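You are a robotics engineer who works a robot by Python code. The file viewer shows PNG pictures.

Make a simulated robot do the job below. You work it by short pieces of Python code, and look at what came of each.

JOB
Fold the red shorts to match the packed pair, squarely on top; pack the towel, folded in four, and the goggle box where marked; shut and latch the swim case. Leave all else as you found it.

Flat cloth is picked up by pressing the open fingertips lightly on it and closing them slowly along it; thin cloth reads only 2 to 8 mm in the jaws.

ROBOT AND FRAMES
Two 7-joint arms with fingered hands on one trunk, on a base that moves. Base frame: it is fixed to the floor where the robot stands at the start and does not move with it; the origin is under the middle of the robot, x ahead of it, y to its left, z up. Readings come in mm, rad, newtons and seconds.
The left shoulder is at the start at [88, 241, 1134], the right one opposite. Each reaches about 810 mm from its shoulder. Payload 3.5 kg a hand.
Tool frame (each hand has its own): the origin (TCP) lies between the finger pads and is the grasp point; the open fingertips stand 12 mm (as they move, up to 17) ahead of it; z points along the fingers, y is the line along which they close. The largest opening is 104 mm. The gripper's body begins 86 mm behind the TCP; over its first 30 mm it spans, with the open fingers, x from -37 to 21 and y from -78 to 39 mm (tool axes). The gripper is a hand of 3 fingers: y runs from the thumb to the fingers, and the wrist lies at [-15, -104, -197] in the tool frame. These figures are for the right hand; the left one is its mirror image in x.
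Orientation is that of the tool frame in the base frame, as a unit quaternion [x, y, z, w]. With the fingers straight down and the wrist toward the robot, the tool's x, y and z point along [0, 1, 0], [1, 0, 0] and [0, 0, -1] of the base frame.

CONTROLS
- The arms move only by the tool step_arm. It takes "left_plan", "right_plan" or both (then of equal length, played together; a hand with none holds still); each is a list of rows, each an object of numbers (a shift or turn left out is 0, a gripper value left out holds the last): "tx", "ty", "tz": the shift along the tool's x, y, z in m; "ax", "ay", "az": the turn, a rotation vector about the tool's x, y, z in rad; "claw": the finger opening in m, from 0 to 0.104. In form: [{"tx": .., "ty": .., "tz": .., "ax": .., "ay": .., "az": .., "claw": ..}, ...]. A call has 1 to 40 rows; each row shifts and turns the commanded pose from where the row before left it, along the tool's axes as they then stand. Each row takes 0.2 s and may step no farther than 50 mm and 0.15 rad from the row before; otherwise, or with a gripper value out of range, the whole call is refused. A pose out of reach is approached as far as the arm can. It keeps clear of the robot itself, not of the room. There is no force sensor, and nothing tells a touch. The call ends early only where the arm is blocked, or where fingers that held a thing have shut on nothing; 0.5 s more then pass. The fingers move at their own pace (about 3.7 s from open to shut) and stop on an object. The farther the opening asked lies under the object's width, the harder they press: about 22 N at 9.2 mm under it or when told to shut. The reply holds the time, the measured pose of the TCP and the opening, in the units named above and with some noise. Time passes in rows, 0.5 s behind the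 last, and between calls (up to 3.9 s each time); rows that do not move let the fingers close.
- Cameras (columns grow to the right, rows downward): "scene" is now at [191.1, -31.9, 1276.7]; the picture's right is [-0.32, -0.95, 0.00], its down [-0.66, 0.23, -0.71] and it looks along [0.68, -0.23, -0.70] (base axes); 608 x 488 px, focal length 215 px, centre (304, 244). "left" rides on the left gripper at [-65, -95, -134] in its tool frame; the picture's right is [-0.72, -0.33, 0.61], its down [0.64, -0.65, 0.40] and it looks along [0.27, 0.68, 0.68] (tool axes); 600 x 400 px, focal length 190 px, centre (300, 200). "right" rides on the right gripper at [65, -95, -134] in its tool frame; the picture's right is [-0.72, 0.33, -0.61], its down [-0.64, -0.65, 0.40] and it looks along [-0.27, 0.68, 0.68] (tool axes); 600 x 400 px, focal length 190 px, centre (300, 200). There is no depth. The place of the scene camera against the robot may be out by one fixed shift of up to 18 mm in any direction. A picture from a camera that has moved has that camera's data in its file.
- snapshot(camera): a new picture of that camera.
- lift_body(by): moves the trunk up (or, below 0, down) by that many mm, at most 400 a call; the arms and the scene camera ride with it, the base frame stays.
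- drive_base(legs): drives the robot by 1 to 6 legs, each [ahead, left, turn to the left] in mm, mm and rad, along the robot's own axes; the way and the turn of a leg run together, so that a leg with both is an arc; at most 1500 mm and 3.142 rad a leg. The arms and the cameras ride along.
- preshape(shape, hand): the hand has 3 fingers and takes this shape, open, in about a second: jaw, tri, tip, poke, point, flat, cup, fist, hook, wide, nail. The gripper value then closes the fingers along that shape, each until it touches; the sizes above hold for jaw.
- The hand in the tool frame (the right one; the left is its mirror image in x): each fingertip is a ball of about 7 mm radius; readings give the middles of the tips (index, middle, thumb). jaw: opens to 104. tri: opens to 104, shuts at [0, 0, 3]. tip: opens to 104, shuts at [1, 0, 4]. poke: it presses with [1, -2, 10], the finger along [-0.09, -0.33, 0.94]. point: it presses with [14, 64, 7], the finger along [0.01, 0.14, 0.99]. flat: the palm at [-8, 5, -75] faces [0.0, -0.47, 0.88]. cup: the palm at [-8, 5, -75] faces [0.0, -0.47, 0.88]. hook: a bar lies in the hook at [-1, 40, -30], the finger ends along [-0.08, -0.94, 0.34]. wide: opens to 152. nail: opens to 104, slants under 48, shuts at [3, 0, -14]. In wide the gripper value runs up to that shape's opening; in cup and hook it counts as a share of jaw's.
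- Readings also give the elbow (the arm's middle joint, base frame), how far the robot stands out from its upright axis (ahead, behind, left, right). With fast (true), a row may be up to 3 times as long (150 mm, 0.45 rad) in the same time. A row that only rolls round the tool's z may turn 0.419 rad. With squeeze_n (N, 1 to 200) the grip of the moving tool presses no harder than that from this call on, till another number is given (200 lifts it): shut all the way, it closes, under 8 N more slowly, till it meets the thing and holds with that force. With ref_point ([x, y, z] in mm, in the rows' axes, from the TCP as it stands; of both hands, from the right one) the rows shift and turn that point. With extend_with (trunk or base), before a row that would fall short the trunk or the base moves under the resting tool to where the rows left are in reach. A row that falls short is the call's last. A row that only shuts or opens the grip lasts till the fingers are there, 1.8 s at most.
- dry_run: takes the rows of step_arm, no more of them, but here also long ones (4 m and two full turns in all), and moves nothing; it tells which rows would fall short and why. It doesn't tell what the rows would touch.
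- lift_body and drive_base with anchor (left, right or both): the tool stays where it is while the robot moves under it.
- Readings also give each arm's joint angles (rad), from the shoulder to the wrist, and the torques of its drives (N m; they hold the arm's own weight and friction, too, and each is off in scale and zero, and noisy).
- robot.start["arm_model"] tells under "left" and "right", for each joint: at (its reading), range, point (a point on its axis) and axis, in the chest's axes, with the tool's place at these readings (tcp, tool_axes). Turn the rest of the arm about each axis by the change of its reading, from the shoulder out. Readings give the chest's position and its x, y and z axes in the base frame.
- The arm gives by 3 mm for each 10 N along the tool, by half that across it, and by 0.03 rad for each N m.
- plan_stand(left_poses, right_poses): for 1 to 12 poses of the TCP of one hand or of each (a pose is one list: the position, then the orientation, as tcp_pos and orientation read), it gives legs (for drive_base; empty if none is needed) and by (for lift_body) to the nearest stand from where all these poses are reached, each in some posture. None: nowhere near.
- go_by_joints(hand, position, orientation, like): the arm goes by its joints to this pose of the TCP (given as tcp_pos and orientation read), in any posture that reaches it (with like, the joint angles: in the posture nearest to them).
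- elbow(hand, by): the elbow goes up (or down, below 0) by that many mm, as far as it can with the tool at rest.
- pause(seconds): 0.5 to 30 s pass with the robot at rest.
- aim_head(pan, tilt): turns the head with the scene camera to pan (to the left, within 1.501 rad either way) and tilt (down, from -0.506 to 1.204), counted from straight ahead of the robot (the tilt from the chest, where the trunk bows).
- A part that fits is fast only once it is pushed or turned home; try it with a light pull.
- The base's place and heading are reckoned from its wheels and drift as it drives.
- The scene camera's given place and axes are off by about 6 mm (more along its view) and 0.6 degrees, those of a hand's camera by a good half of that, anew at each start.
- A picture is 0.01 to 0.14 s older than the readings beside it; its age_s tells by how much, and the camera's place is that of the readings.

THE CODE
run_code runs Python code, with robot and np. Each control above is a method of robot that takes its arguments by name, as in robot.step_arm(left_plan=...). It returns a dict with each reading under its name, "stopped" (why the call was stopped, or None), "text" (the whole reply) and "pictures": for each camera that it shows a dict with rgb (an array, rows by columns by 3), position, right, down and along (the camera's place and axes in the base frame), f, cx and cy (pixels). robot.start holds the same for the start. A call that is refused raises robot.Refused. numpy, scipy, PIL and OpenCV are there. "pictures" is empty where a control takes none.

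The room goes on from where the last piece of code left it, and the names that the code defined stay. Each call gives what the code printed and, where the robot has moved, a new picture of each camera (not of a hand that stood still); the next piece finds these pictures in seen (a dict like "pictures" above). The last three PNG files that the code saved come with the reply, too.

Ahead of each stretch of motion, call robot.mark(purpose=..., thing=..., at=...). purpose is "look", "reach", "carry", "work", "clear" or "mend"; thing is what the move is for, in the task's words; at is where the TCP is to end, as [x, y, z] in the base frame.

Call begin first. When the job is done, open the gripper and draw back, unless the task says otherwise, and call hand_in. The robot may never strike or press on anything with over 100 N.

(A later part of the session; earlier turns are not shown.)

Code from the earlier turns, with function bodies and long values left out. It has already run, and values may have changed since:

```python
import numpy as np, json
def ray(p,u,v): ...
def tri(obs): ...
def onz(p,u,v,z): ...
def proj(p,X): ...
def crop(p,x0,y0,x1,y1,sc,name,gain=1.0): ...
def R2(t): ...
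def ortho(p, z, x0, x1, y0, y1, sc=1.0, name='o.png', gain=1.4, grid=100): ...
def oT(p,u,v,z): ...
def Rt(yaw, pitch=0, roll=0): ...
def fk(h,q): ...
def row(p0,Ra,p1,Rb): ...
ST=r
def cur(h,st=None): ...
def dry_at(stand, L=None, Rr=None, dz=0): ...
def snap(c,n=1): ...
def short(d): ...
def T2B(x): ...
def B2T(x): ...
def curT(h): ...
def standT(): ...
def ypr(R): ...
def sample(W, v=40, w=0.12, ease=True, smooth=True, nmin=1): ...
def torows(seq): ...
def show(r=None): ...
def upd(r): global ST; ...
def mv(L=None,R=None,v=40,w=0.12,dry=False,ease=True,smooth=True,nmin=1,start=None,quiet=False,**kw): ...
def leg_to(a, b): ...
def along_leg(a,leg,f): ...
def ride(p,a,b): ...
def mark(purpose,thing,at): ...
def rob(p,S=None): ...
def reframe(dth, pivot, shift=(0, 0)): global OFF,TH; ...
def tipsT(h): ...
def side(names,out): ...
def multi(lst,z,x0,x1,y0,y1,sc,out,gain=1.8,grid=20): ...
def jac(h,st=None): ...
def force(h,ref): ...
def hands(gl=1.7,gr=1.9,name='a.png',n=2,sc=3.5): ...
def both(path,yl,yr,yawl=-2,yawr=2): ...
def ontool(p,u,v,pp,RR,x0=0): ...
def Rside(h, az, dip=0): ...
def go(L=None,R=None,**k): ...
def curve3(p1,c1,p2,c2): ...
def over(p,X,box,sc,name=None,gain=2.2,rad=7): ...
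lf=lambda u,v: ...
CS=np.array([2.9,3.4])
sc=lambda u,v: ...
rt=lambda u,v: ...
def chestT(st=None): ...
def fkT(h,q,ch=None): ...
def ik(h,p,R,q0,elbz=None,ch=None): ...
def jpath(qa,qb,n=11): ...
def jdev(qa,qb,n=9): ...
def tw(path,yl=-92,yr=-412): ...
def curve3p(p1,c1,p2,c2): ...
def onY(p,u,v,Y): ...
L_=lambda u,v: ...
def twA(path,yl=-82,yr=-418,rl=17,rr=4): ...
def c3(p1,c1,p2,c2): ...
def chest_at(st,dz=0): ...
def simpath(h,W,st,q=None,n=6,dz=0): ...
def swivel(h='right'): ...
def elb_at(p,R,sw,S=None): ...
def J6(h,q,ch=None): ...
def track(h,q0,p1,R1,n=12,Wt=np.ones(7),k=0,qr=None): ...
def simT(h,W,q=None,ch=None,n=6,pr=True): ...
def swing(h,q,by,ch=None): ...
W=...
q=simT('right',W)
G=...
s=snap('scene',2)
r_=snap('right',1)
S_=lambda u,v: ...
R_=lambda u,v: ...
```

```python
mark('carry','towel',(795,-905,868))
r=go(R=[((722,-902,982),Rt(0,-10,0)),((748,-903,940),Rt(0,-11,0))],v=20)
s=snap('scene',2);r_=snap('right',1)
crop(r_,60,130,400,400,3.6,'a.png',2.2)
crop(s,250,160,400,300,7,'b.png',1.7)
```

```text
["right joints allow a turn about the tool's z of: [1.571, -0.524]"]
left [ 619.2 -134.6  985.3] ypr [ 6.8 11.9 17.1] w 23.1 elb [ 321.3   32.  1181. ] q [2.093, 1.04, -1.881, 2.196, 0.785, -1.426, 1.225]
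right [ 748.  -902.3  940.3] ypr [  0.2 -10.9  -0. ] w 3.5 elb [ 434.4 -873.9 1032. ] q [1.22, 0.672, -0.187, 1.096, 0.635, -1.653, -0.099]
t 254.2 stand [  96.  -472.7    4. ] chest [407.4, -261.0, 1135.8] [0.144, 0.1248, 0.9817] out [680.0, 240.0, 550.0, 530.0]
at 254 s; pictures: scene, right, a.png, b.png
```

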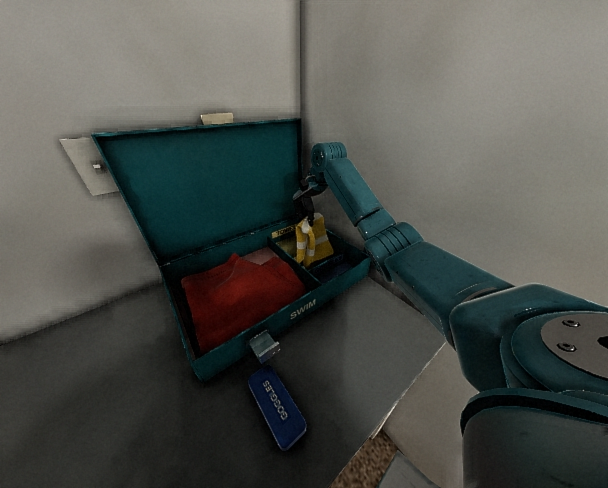

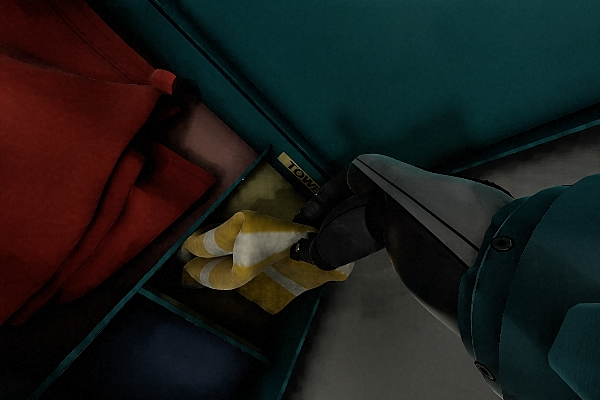

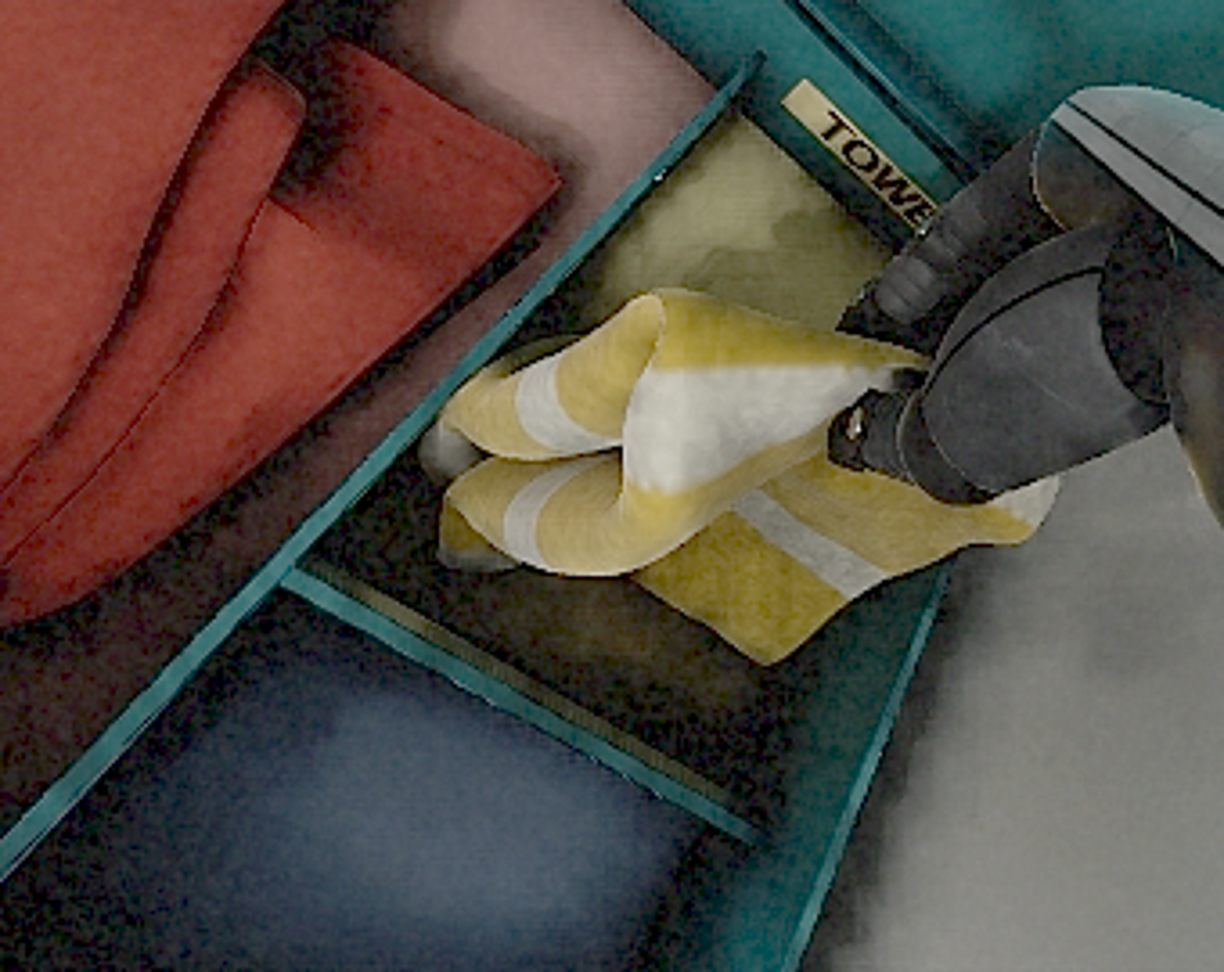

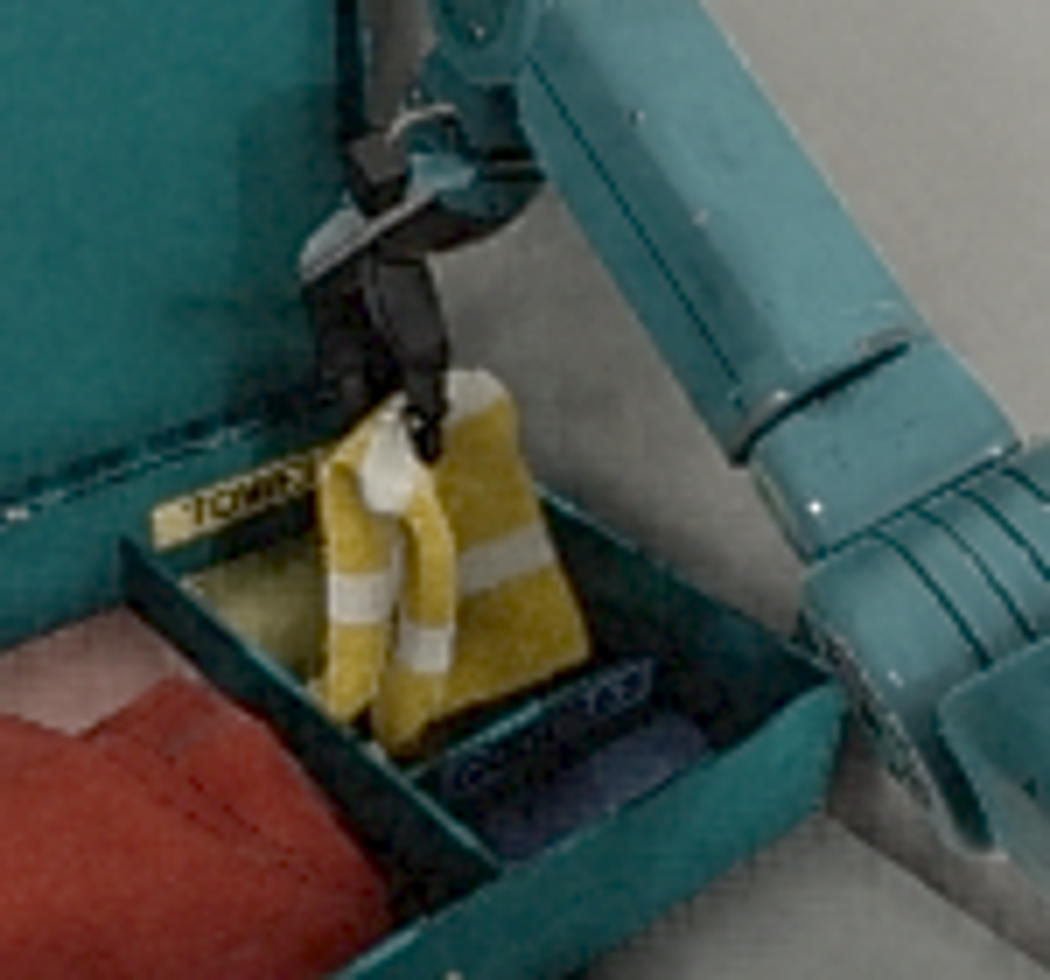

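```python
W=[((722,-903,1005),Rt(0,-5,0)),((675,-905,1062),Rt(0,5,0)),((605,-905,1062),Rt(0,10,0)),((592,-905,1020),Rt(0,8,0)),((650,-905,992),Rt(0,0,0)),((710,-905,952),Rt(0,-10,0)),((770,-905,905),Rt(0,-10,0)),((820,-905,860),Rt(0,0,0))]
simT('right',W);mv(R=W,dry=True,v=25)
```

```text
r [ 722 -903 1005] [ 1.2  0.7 -0.1  1.4  0.7 -1.8 -0. ] err 0 elb [ 419. -893. 1034.] wr [ 635. -918. 1211.]
r [ 675 -905 1062] [ 1.1  0.8  0.1  1.7  0.8 -1.9  0.1] err 0 elb [ 390. -918. 1023.] wr [ 554. -920. 1249.]
r [ 605 -905 1062] [ 0.8  0.8  0.4  2.   0.9 -1.9  0.1] err 0 elb [ 345. -930.  987.] wr [ 468. -920. 1238.]
r [ 592 -905 1020] [ 0.6  0.8  0.5  2.1  0.9 -1.9  0.1] err 0 elb [ 324. -921.  957.] wr [ 461. -920. 1201.]
r [ 650 -905  992] [ 0.8  0.8  0.2  1.8  0.8 -1.8  0.1] err 0 elb [ 359. -917.  981.] wr [ 545. -920. 1189.]
r [ 710 -905  952] [ 1.1  0.7 -0.1  1.4  0.7 -1.8 -0. ] err 0 elb [ 409. -891. 1011.] wr [ 641. -920. 1164.]
r [ 770 -905  905] [ 1.2  0.6 -0.2  0.9  0.6 -1.5 -0.2] err 0 elb [ 442. -860. 1030.] wr [ 701. -920. 1117.]
r [ 820 -905  860] [ 1.2  0.6 -0.2  0.8  0.6 -1.2 -0.2] err 0 elb [ 449. -844. 1021.] wr [ 715. -920. 1057.]
24 rows: every row is in reach
at 254 s; pictures: scene
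```

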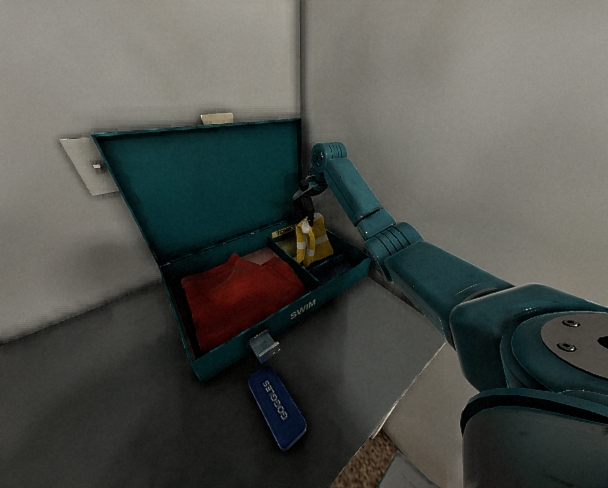

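```python
W=[((722,-903,1005),Rt(0,-3,-1)),((675,-903,1062),Rt(0,10,-4)),((603,-901,1062),Rt(0,16,-6)),((590,-901,1022),Rt(0,14,-6)),((650,-903,992),Rt(0,4,-4)),((710,-905,952),Rt(0,-8,-2)),((770,-905,905),Rt(0,-10,-1)),((820,-905,860),Rt(0,0,0))]
simT('right',W)
mark('mend','towel',(590,-901,1022))
r=go(R=W[:3],v=24,w=0.1)
s=snap('scene',2);r_=snap('right',1)
crop(r_,60,130,400,400,3.6,'a.png',2.2)
crop(s,270,150,420,310,6,'b.png',1.7)
```

```text
r [ 722 -903 1005] [ 1.1  0.8 -0.1  1.4  0.7 -1.8 -0. ] err 0 elb [ 414. -896. 1028.] wr [ 628. -915. 1208.]
r [ 675 -903 1062] [ 1.   0.8  0.1  1.8  0.8 -1.8  0.1] err 0 elb [ 377. -921. 1010.] wr [ 538. -904. 1239.]
r [ 603 -901 1062] [ 0.7  0.8  0.5  2.2  0.8 -1.9  0.1] err 0 elb [ 329. -931.  973.] wr [ 448. -895. 1223.]
r [ 590 -901 1022] [ 0.5  0.8  0.5  2.2  0.8 -1.8  0.1] err 0 elb [ 306. -920.  944.] wr [ 441. -895. 1189.]
r [ 650 -903  992] [ 0.7  0.8  0.2  1.9  0.8 -1.8  0.1] err 0 elb [ 347. -920.  973.] wr [ 532. -904. 1182.]
r [ 710 -905  952] [ 1.   0.7 -0.1  1.4  0.7 -1.7 -0. ] err 0 elb [ 403. -894. 1005.] wr [ 634. -913. 1162.]
r [ 770 -905  905] [ 1.2  0.6 -0.2  1.   0.6 -1.5 -0.2] err 0 elb [ 442. -860. 1029.] wr [ 701. -917. 1118.]
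r [ 820 -905  860] [ 1.2  0.6 -0.2  0.8  0.6 -1.2 -0.2] err 0 elb [ 449. -844. 1021.] wr [ 715. -920. 1057.]
["right joints allow a turn about the tool's z of: [0.873, -3.491]"]
left [ 619.2 -134.5  985.2] ypr [ 6.8 11.9 17.1] w 23.1 elb [ 321.3   32.  1181. ] q [2.091, 1.04, -1.883, 2.194, 0.784, -1.424, 1.227]
right [ 602.4 -901.1 1061.3] ypr [-0.1 15.9 -5.8] w 3.3 elb [ 307.3 -949.7  987. ] q [0.579, 0.939, 0.445, 2.166, 0.892, -1.759, 0.206]
t 257.1 stand [  96.  -472.7    4. ] chest [407.3, -261.1, 1136.6] [0.1434, 0.1242, 0.9818] out [590.0, 240.0, 550.0, 560.0]
at 257 s; pictures: scene, right, a.png, b.png
```

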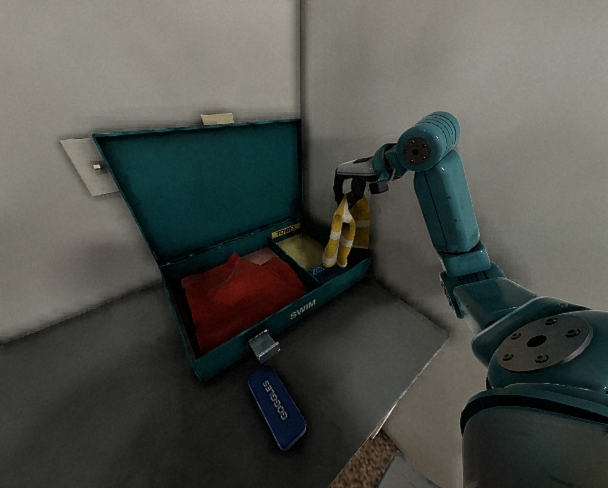

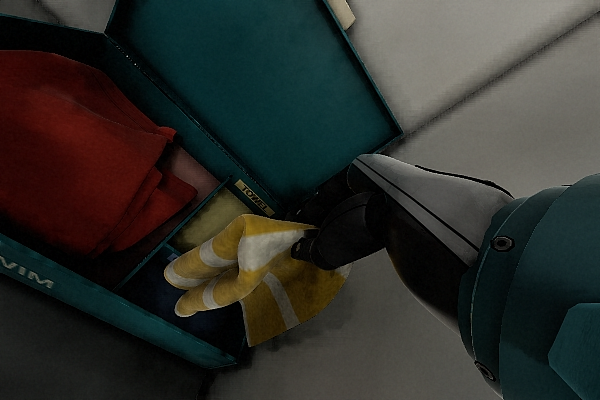

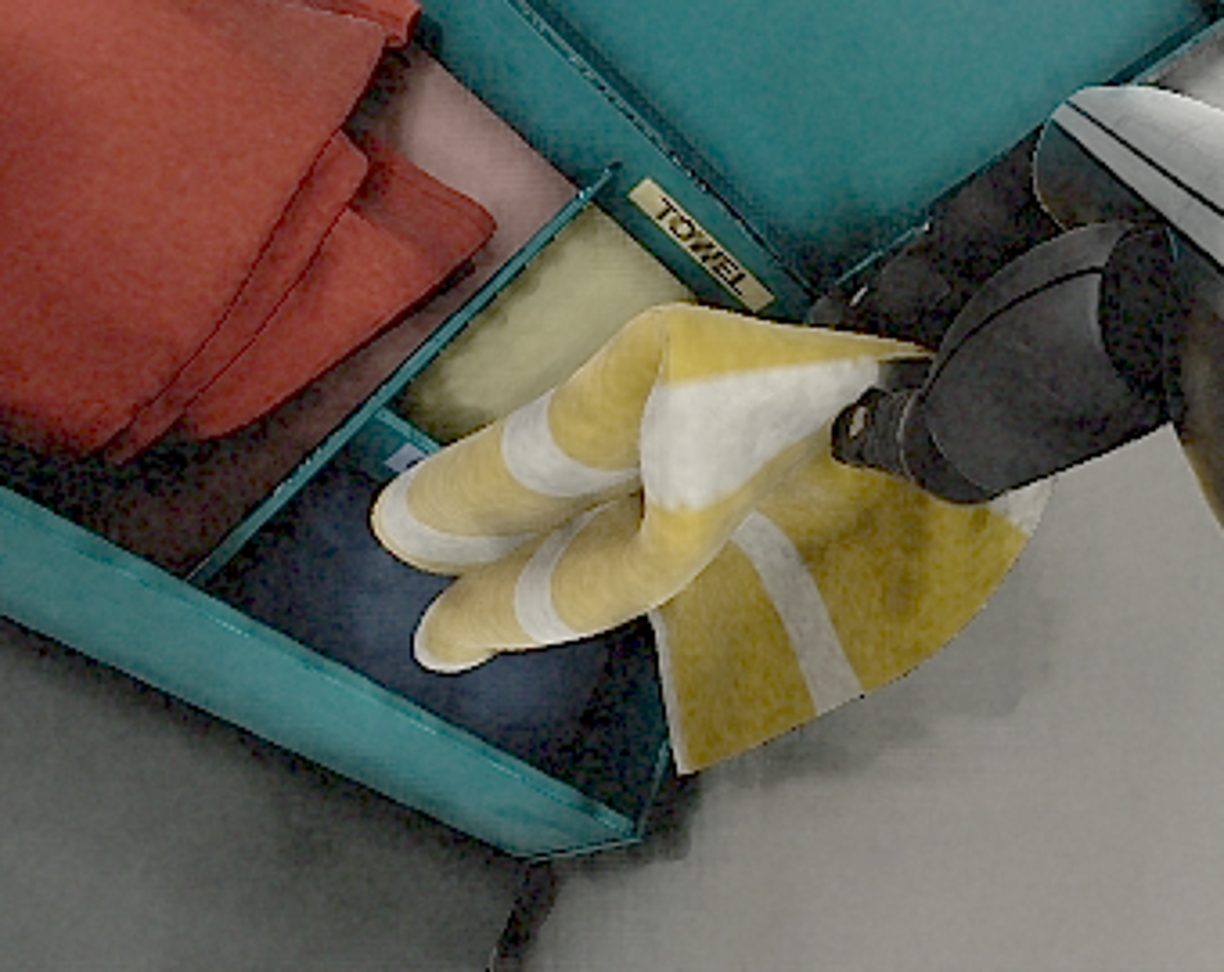

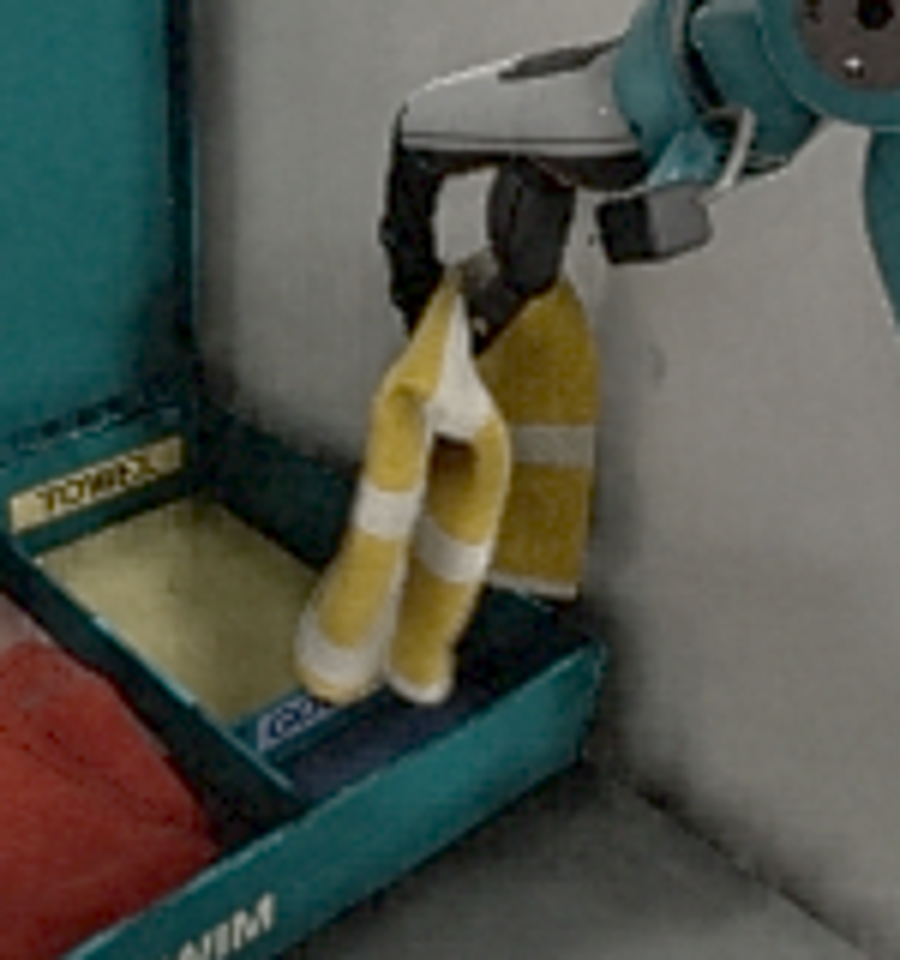

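```python
S_=lambda u,v:(s,270+u/6+CS[0],150+v/6+CS[1]);R_=lambda u,v:(r_,60+u/3.6,130+v/3.6)
for n,o in [('open corner',[S_(578,598),R_(682,772)]),('nose low T',[S_(420,703),R_(425,660)]),('nose low F',[S_(312,690),R_(372,520)]),('apex near',[S_(392,375),R_(660,308)]),
 ('s4 top edge',[S_(594,428),R_(862,693)]),('s4 low edge',[S_(592,467),R_(818,712)]),('s3 near low',[S_(462,437),R_(660,507)]),('mid low',[S_(490,585),R_(648,620)]),('case FR rim',[S_(607,648),R_(638,836)])]:
    x,e=tri(o);print(n,B2T(x).round(),e.round(1))
print('FR rim',oT(*R_(638,836),880).round(),'front rim',oT(*R_(0,490),880).round(),'long div',[oT(*R_(u,v),848).round() for u,v in[(375,408),(190,580),(612,168)]])
print(ST['right_joint torques'])
```

```text
open corner [  581. -1012.   878.] [2.8 2.8]
nose low T [ 580. -900.  867.] [0.5 0.5]
nose low F [ 604. -853.  882.] [2.6 2.6]
apex near [ 575. -850. 1065.] [1.2 1.2]
s4 top edge [  589. -1007.   979.] [2.2 2.2]
s4 low edge [  586. -1007.   958.] [2.8 2.8]
s3 near low [ 566. -884. 1029.] [0.9 0.9]
mid low [ 607. -962.  899.] [8.1 8.1]
case FR rim [  564. -1019.   852.] [4.3 4.3]
FR rim [ 559. -999.  880.] front rim [ 563. -778.  880.] long div [array([ 653., -830.,  848.]), array([ 575., -827.,  848.]), array([ 883., -829.,  848.])]
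[9.12, 9.21, 4.48, 1.82, -0.27, 1.08, 0.04]
at 257 s; pictures: none, as the robot has not moved
```

```python
W=[((603,-885,1056),Rt(0,14,-3)),((606,-888,1020),Rt(0,11,-2)),((655,-896,990),Rt(0,3,-2)),((712,-902,950),Rt(0,-8,-1))]
simT('right',W)
mark('carry','towel',(820,-905,860))
r=go(R=W,v=20,w=0.1)
s=snap('scene',2);r_=snap('right',1)
crop(r_,60,130,400,400,3.6,'a.png',2.2)
crop(s,250,160,400,300,7,'b.png',1.7)
```

```text
r [ 603 -885 1056] [ 0.6  0.9  0.4  2.2  0.9 -1.8  0.2] err 0 elb [ 314. -947.  987.] wr [ 454. -890. 1223.]
r [ 606 -888 1020] [ 0.5  0.9  0.4  2.1  0.9 -1.8  0.2] err 0 elb [ 304. -940.  970.] wr [ 466. -896. 1194.]
r [ 655 -896  990] [ 0.7  0.9  0.1  1.9  0.8 -1.7  0.2] err 0 elb [ 338. -936.  991.] wr [ 540. -904. 1182.]
r [ 712 -902  950] [ 1.1  0.8 -0.2  1.4  0.8 -1.7  0. ] err 0 elb [ 397. -906. 1015.] wr [ 636. -914. 1160.]
["right joints allow a turn about the tool's z of: [1.047, -1.047]"]
left [ 619.2 -134.6  985.3] ypr [ 6.8 12.  17.2] w 23.1 elb [ 321.3   32.  1181. ] q [2.093, 1.04, -1.881, 2.196, 0.785, -1.426, 1.225]
right [ 712.4 -902.1  950.6] ypr [ 0.2 -7.7 -1.3] w 3.5 elb [ 392.8 -912.6 1020. ] q [1.059, 0.836, -0.215, 1.4, 0.808, -1.656, 0.056]
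t 260.2 stand [  96.  -472.7    4. ] chest [407.3, -261.1, 1136.1] [0.1437, 0.1245, 0.9817] out [640.0, 240.0, 550.0, 540.0]
at 260 s; pictures: scene, right, a.png, b.png
```

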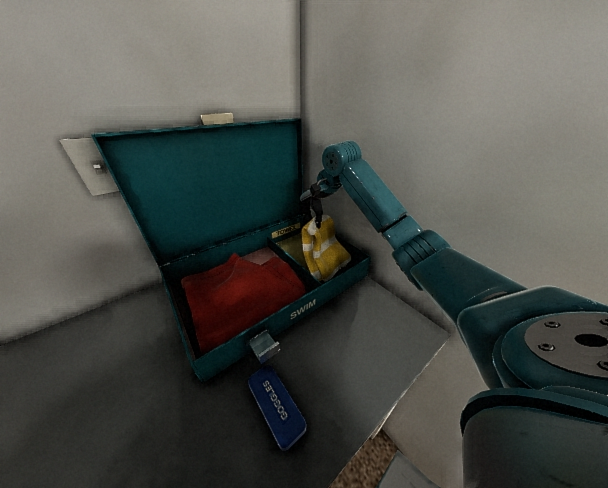

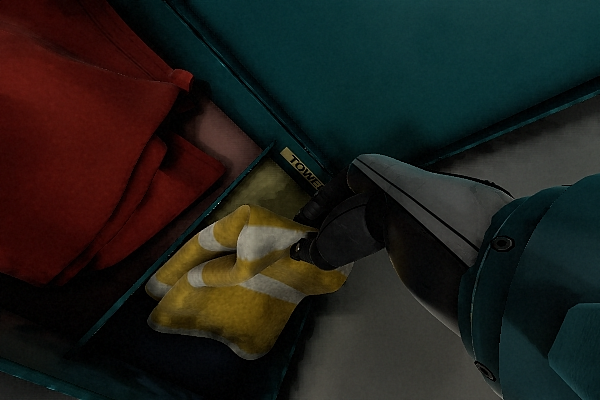

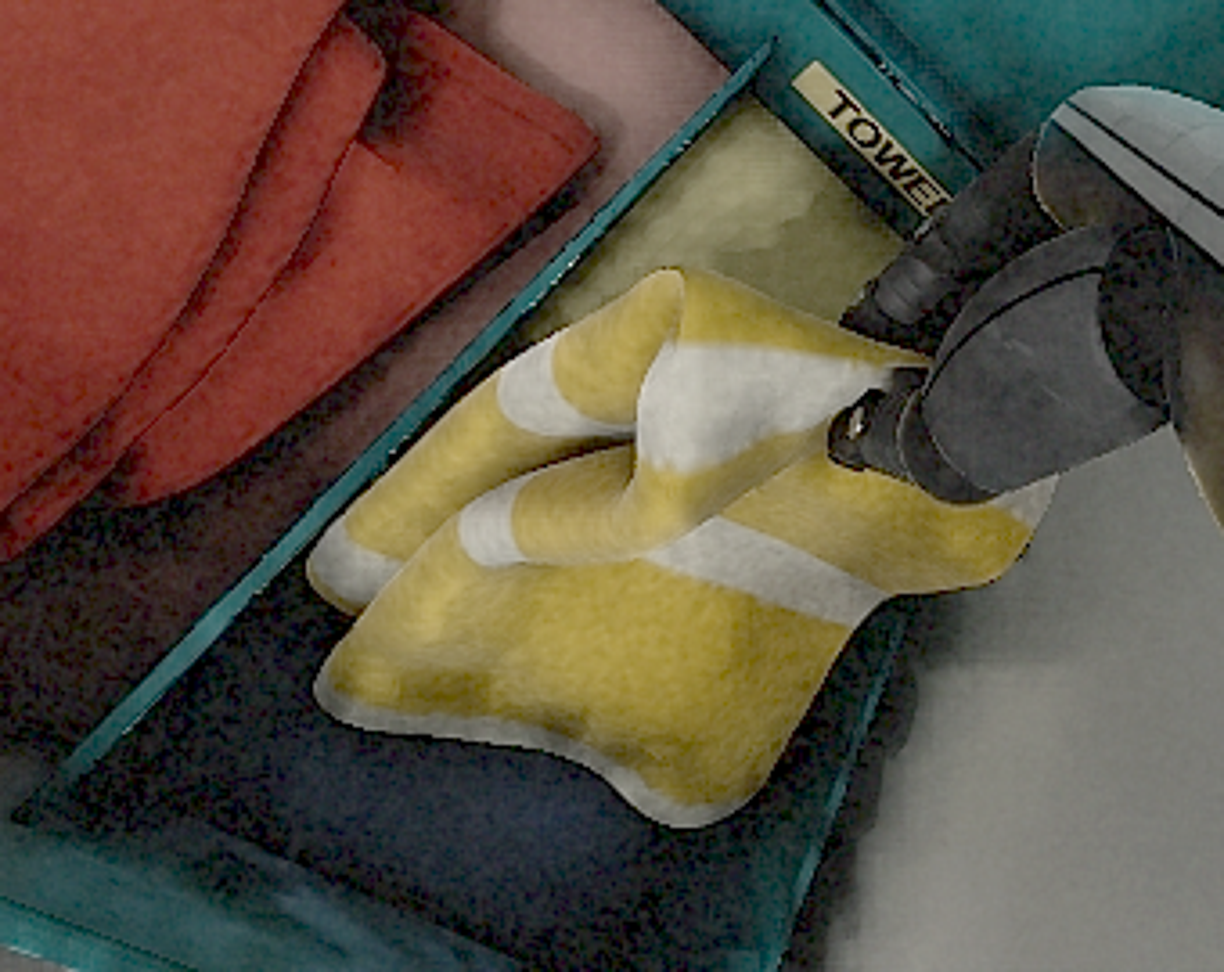

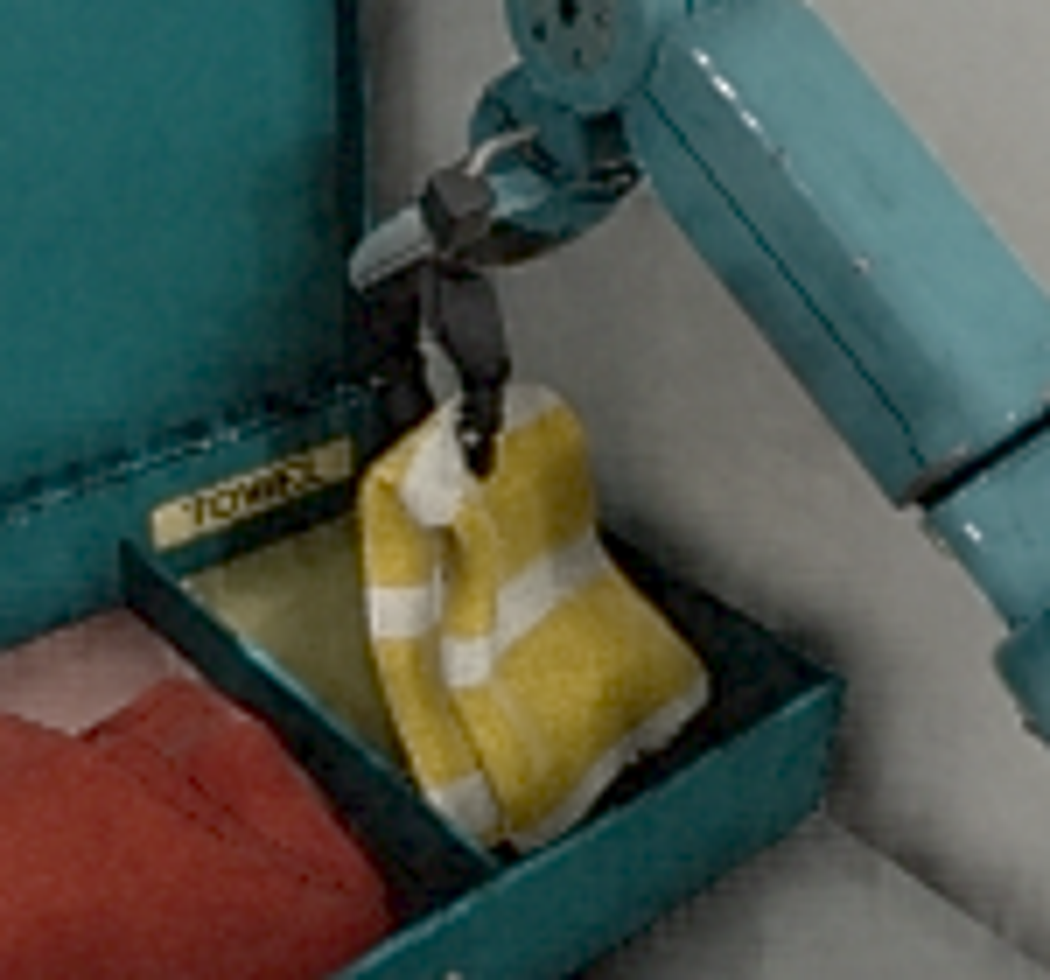

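```python
W=[((765,-905,918),Rt(0,-11,0)),((808,-905,885),Rt(0,-3,0))]
simT('right',W)
r=go(R=W,v=18,w=0.1)
s=snap('scene',2);r_=snap('right',1)
crop(r_,40,130,380,400,3.6,'a.png',2.2)
crop(s,250,160,400,300,7,'b.png',1.7)
```

```text
r [ 765 -905  918] [ 1.3  0.7 -0.3  0.9  0.7 -1.5 -0.1] err 0 elb [ 438. -874. 1044.] wr [ 700. -920. 1132.]
r [ 808 -905  885] [ 1.3  0.6 -0.3  0.8  0.7 -1.2 -0.2] err 0 elb [ 446. -859. 1037.] wr [ 714. -920. 1088.]
["right joints allow a turn about the tool's z of: [1.222, -0.349]"]
left [ 619.2 -134.5  985.3] ypr [ 6.8 11.9 17.1] w 23.1 elb [ 321.3   32.  1181. ] q [2.093, 1.04, -1.881, 2.196, 0.785, -1.426, 1.225]
right [ 808.1 -905.2  885. ] ypr [-0.3 -3.   0. ] w 3.3 elb [ 445.8 -858.7 1036. ] q [1.26, 0.627, -0.319, 0.805, 0.691, -1.255, -0.161]
t 262.6 stand [  96.  -472.7    4. ] chest [407.4, -261.0, 1136.1] [0.1438, 0.1246, 0.9817] out [730.0, 240.0, 550.0, 530.0]
at 263 s; pictures: scene, right, a.png, b.png
```

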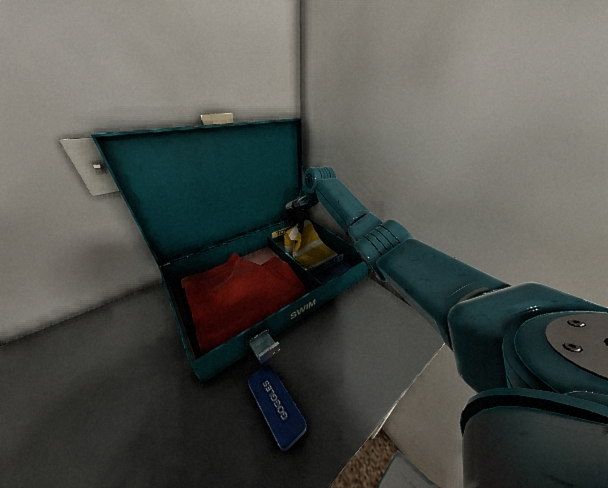

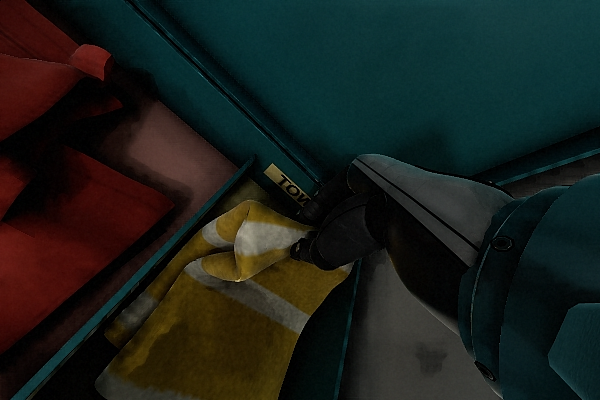

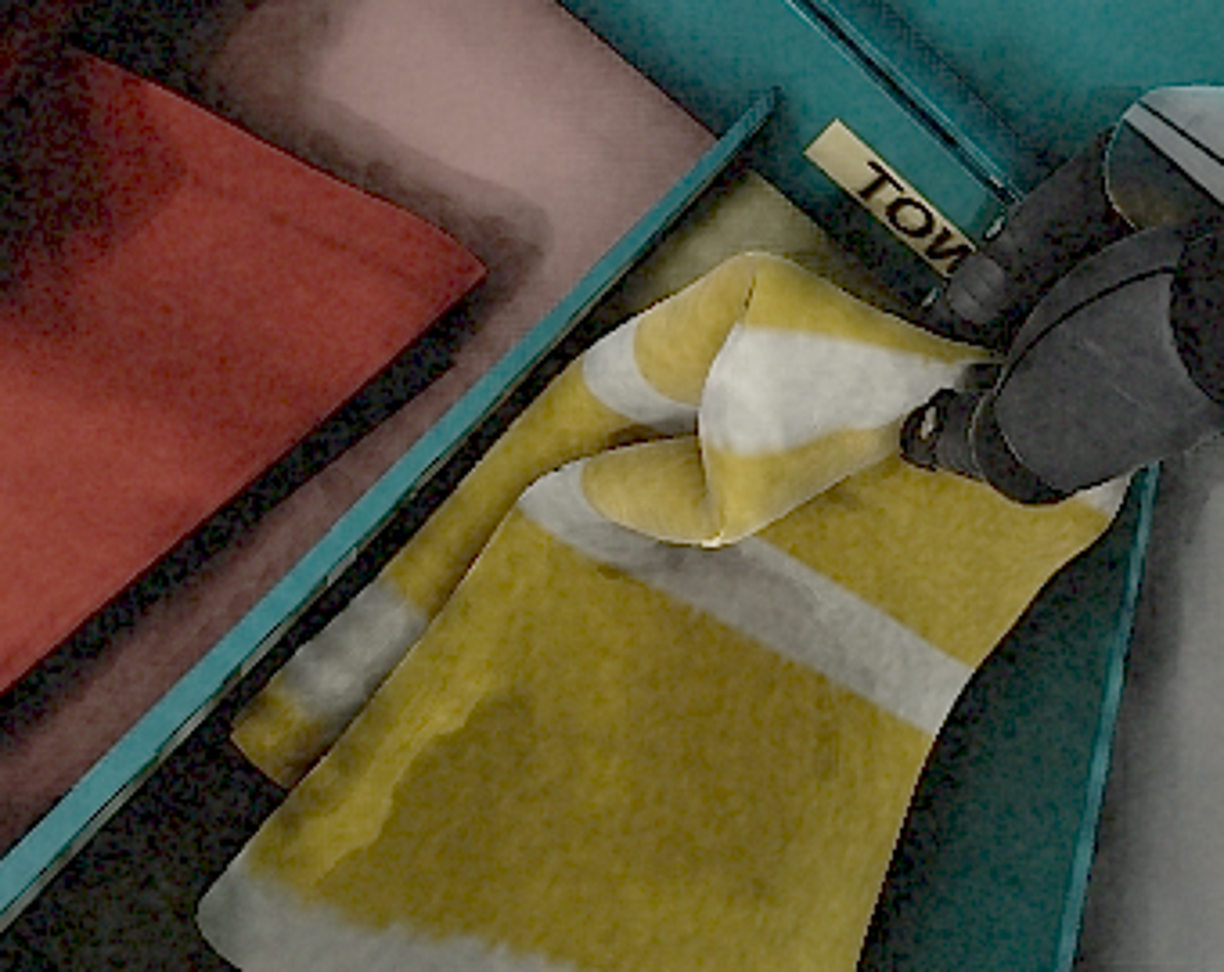

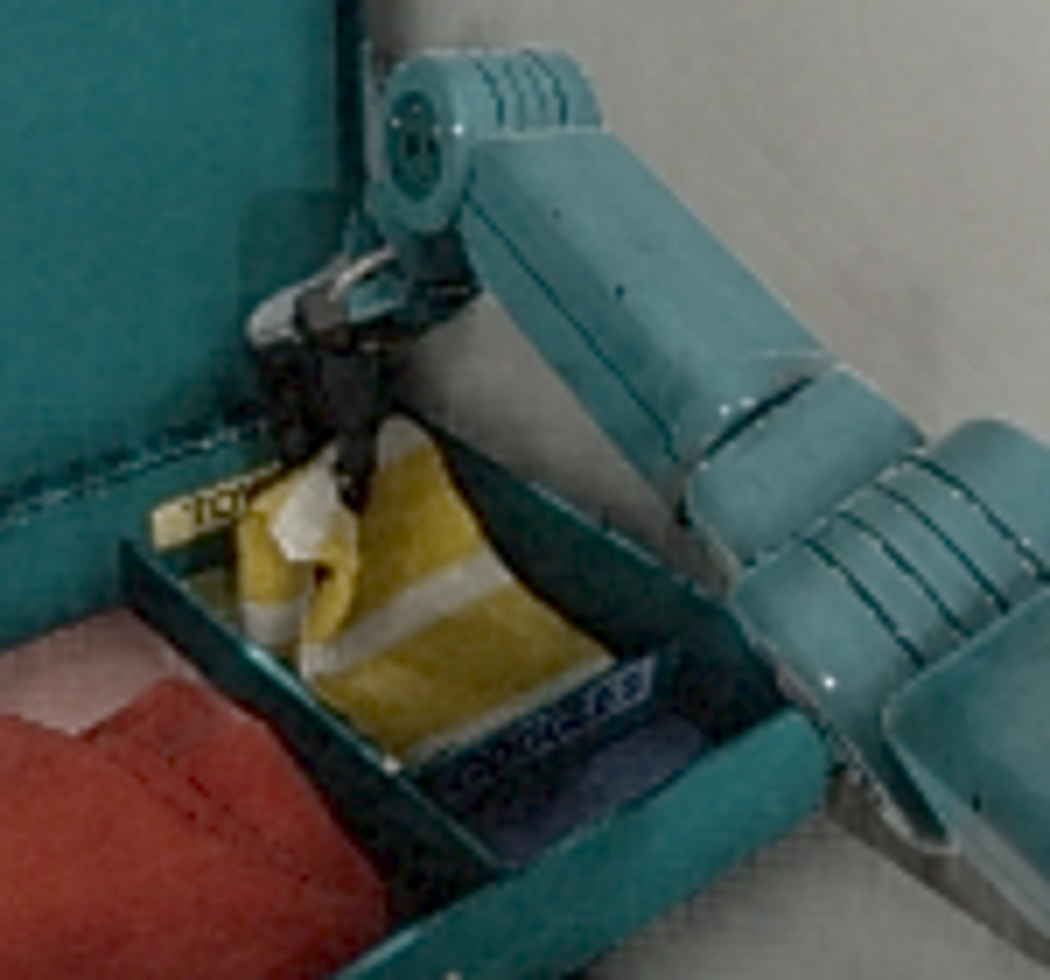

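```python
multi([r_,s],812,620,900,-1020,-800,3,'a.png',2.2,20)
S_=lambda u,v:(s,250+u/7+CS[0],160+v/7+CS[1]);R_=lambda u,v:(r_,40+u/3.6,130+v/3.6)
for n,o in [('apex near',[S_(248,492),R_(752,255)]),('horn',[S_(352,565),R_(712,545)]),('s4 top edge',[S_(490,548),R_(975,668)]),('s4 low edge',[S_(512,575),R_(935,735)]),('s4 nose',[S_(303,675),R_(518,505)]),('F s2 nose',[S_(245,607),R_(637,322)]),('apex far',[S_(400,418),R_(1130,478)])]:
    x,e=tri(o);print(n,B2T(x).round(),e.round(1))
```

```text
apex near [ 794. -853.  903.] [2.3 2.3]
horn [ 755. -887.  867.] [0.9 0.9]
s4 top edge [  779. -1002.   815.] [0.6 0.6]
s4 low edge [ 756. -998.  811.] [0.2 0.2]
s4 nose [ 750. -852.  819.] [1. 1.]
F s2 nose [ 795. -847.  837.] [3.7 3.7]
apex far [ 826. -977.  888.] [3.5 3.5]
at 263 s; pictures: a.png
```

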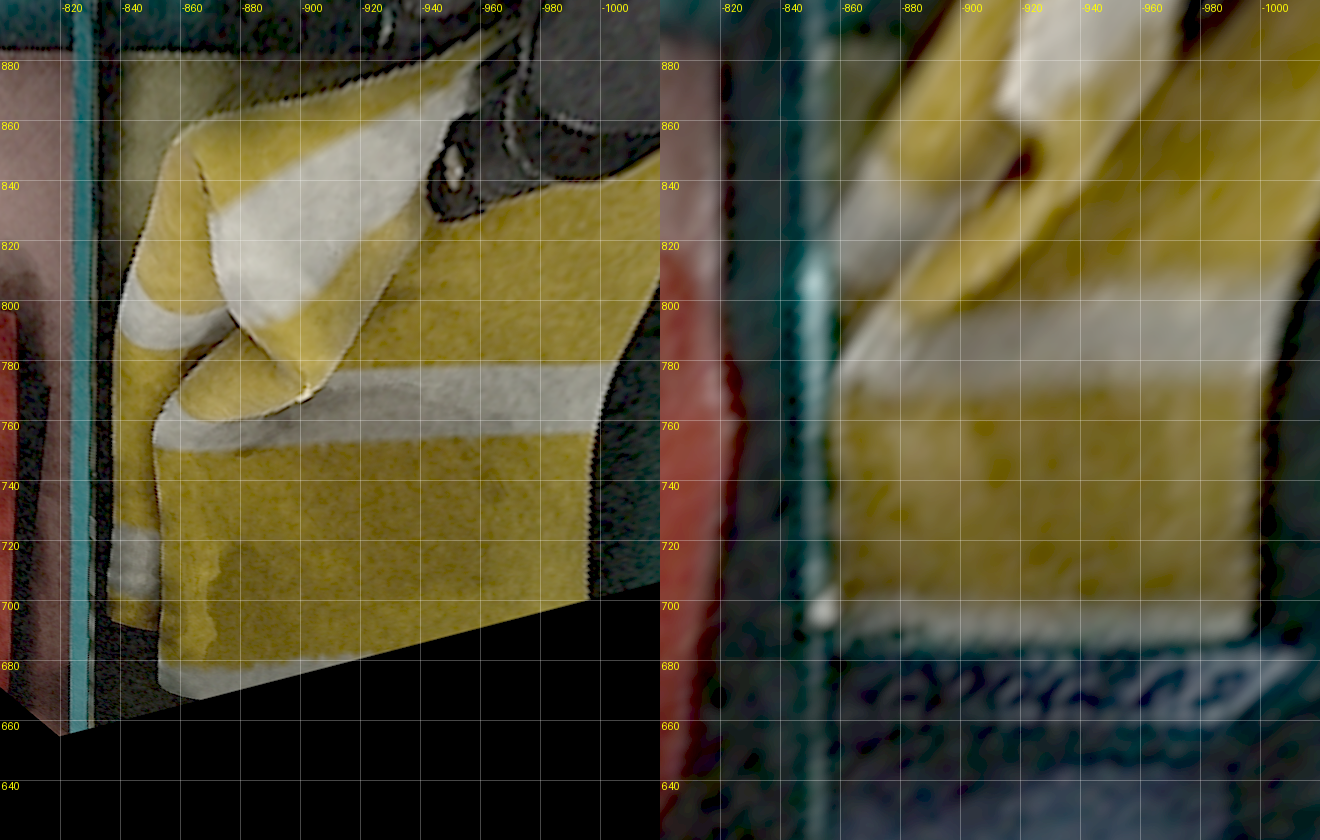

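```python
W=[((824,-904,864),Rt(0,0,0)),((834,-903,842),Rt(0,3,0))]
simT('right',W)
r=go(R=W,v=14,w=0.1)
s=snap('scene',2);r_=snap('right',1)
crop(r_,40,130,380,400,3.6,'a.png',2.2)
crop(s,250,160,400,300,7,'b.png',1.7)
```

```text
r [ 824 -904  864] [ 1.3  0.6 -0.3  0.7  0.7 -1.1 -0.2] err 0 elb [ 450. -850. 1033.] wr [ 720. -919. 1061.]
r [ 834 -903  842] [ 1.2  0.6 -0.3  0.7  0.7 -1.  -0.2] err 0 elb [ 449. -845. 1025.] wr [ 719. -918. 1034.]
["right joints allow a turn about the tool's z of: [1.047, -0.175]"]
left [ 619.3 -134.4  985.2] ypr [ 6.8 11.9 17.1] w 23.1 elb [ 321.3   32.  1181. ] q [2.093, 1.04, -1.881, 2.196, 0.785, -1.426, 1.225]
right [ 833.8 -903.3  841.6] ypr [-0.2  2.7  0.2] w 3.3 elb [ 450.9 -843.7 1026.1] q [1.237, 0.567, -0.297, 0.648, 0.703, -1.011, -0.251]
t 264.1 stand [  96.  -472.7    4. ] chest [407.3, -260.9, 1136.1] [0.1438, 0.1247, 0.9817] out [750.0, 240.0, 550.0, 540.0]
at 264 s; pictures: scene, right, a.png, b.png
```

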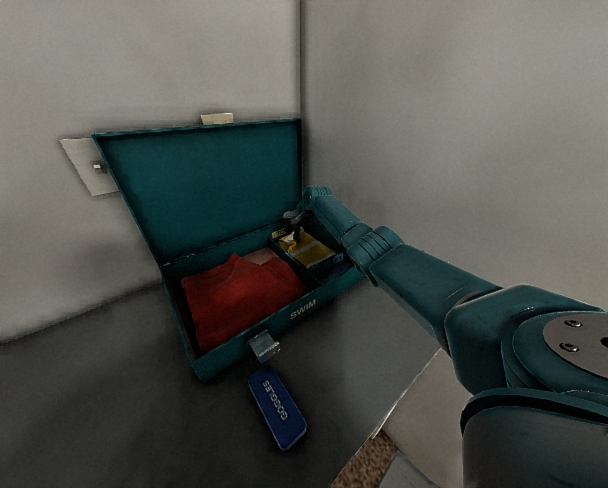

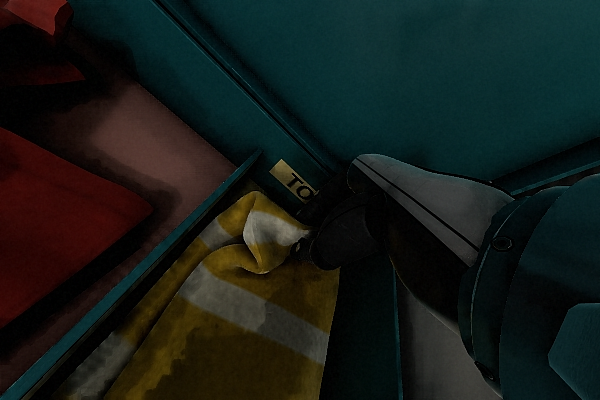

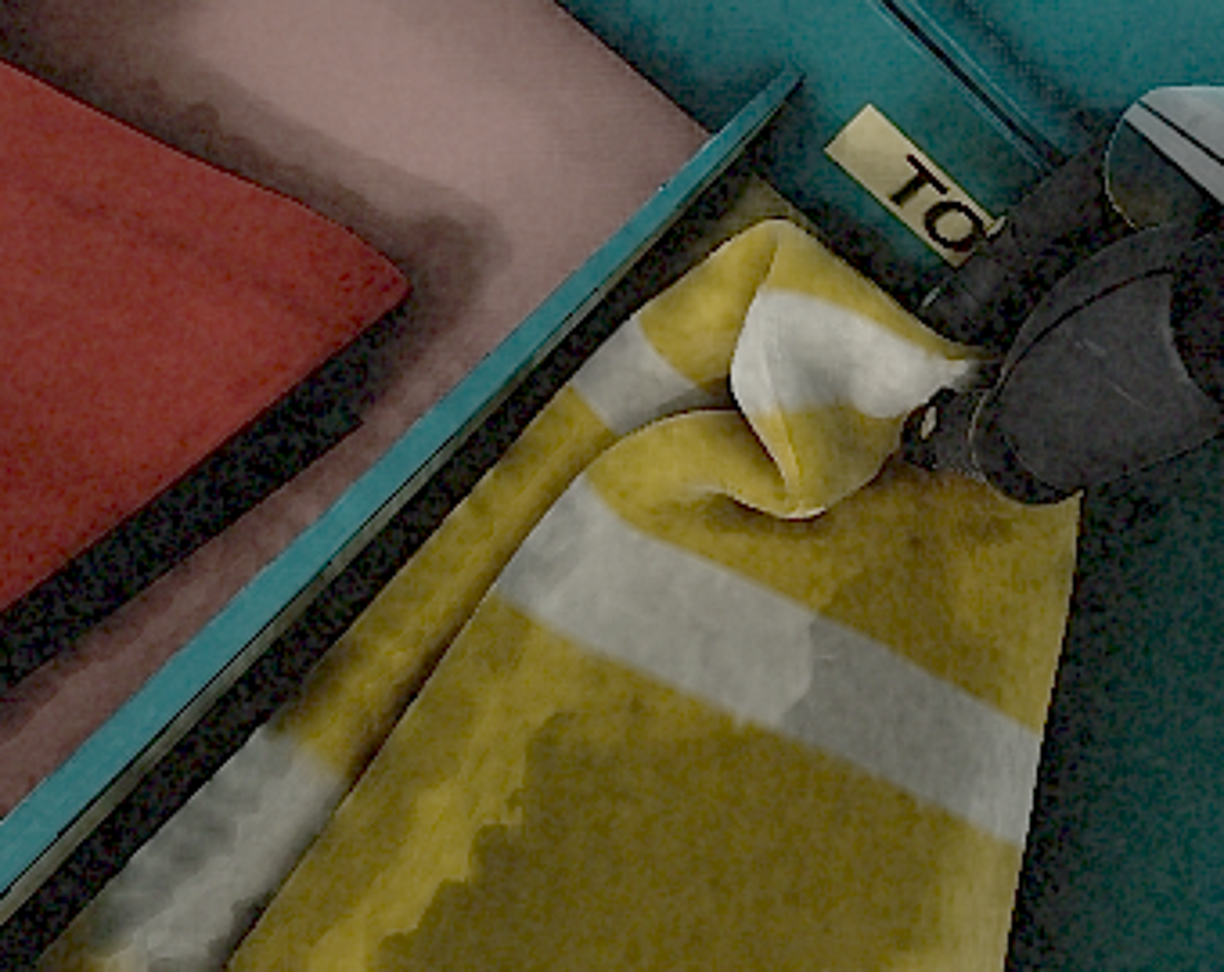

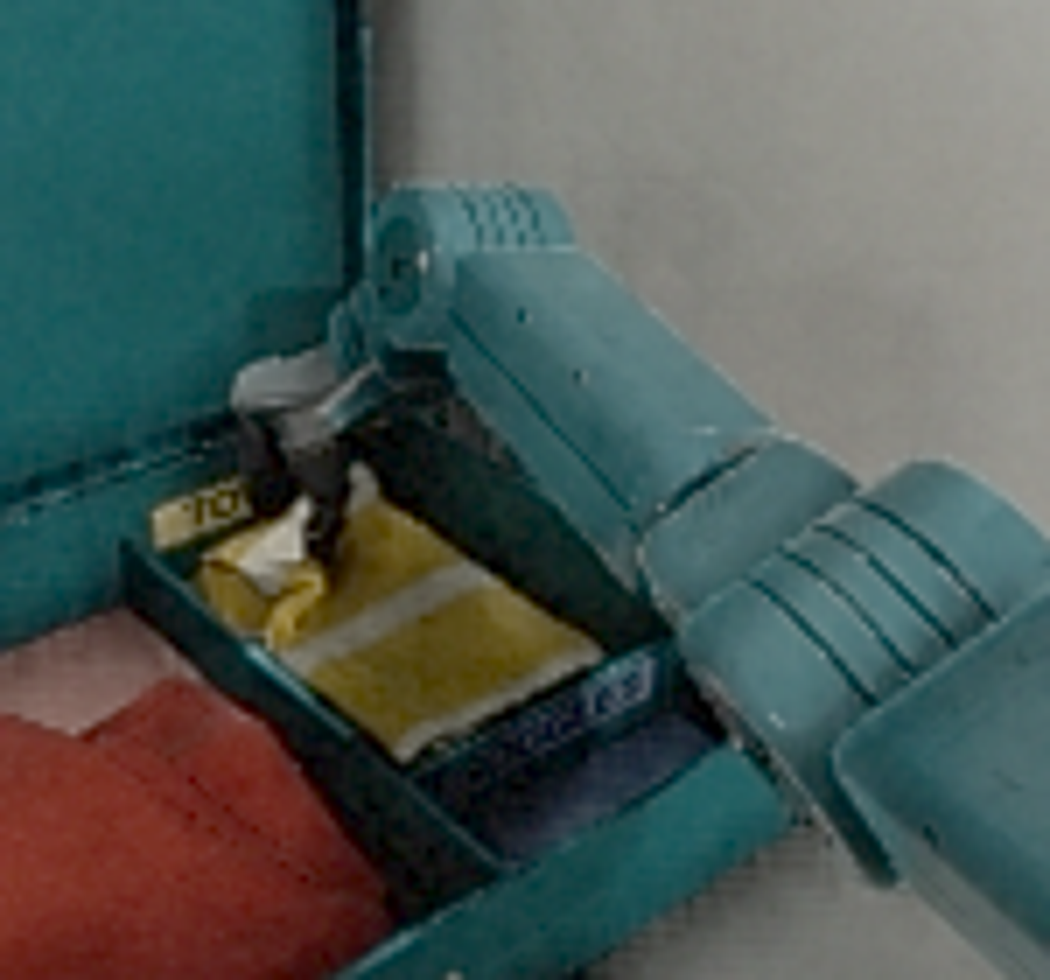

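```python
mark('clear','towel',(828,-900,895))
r=upd(robot.step_arm(right_plan=[{'claw':0.024}]))
r=go(R=[((834,-902,868),Rt(0,4,0)),((822,-898,905),Rt(0,5,0))],v=16)
s=snap('scene',3);r_=snap('right',2)
crop(r_,40,130,380,400,3.6,'a.png',2.2)
crop(s,250,160,400,300,7,'b.png',1.7)
multi([r_,s],815,620,900,-1020,-800,3,'c.png',2.2,20)
```

```text
["right joints allow a turn about the tool's z of: [1.396, -0.524]"]
left [ 619.2 -134.5  985.2] ypr [ 6.8 11.9 17.1] w 23.1 elb [ 321.3   32.  1181. ] q [2.093, 1.04, -1.881, 2.196, 0.785, -1.426, 1.225]
right [ 821.9 -897.1  905.5] ypr [0.1 5.  0. ] w 23.3 elb [ 434.  -866.1 1021. ] q [1.182, 0.648, -0.269, 0.962, 0.698, -1.189, -0.117]
t 267.3 stand [  96.  -472.7    4. ] chest [407.3, -261.0, 1136.1] [0.1438, 0.1246, 0.9817] out [750.0, 240.0, 550.0, 520.0]
at 267 s; pictures: scene, right, a.png, b.png, c.png
```

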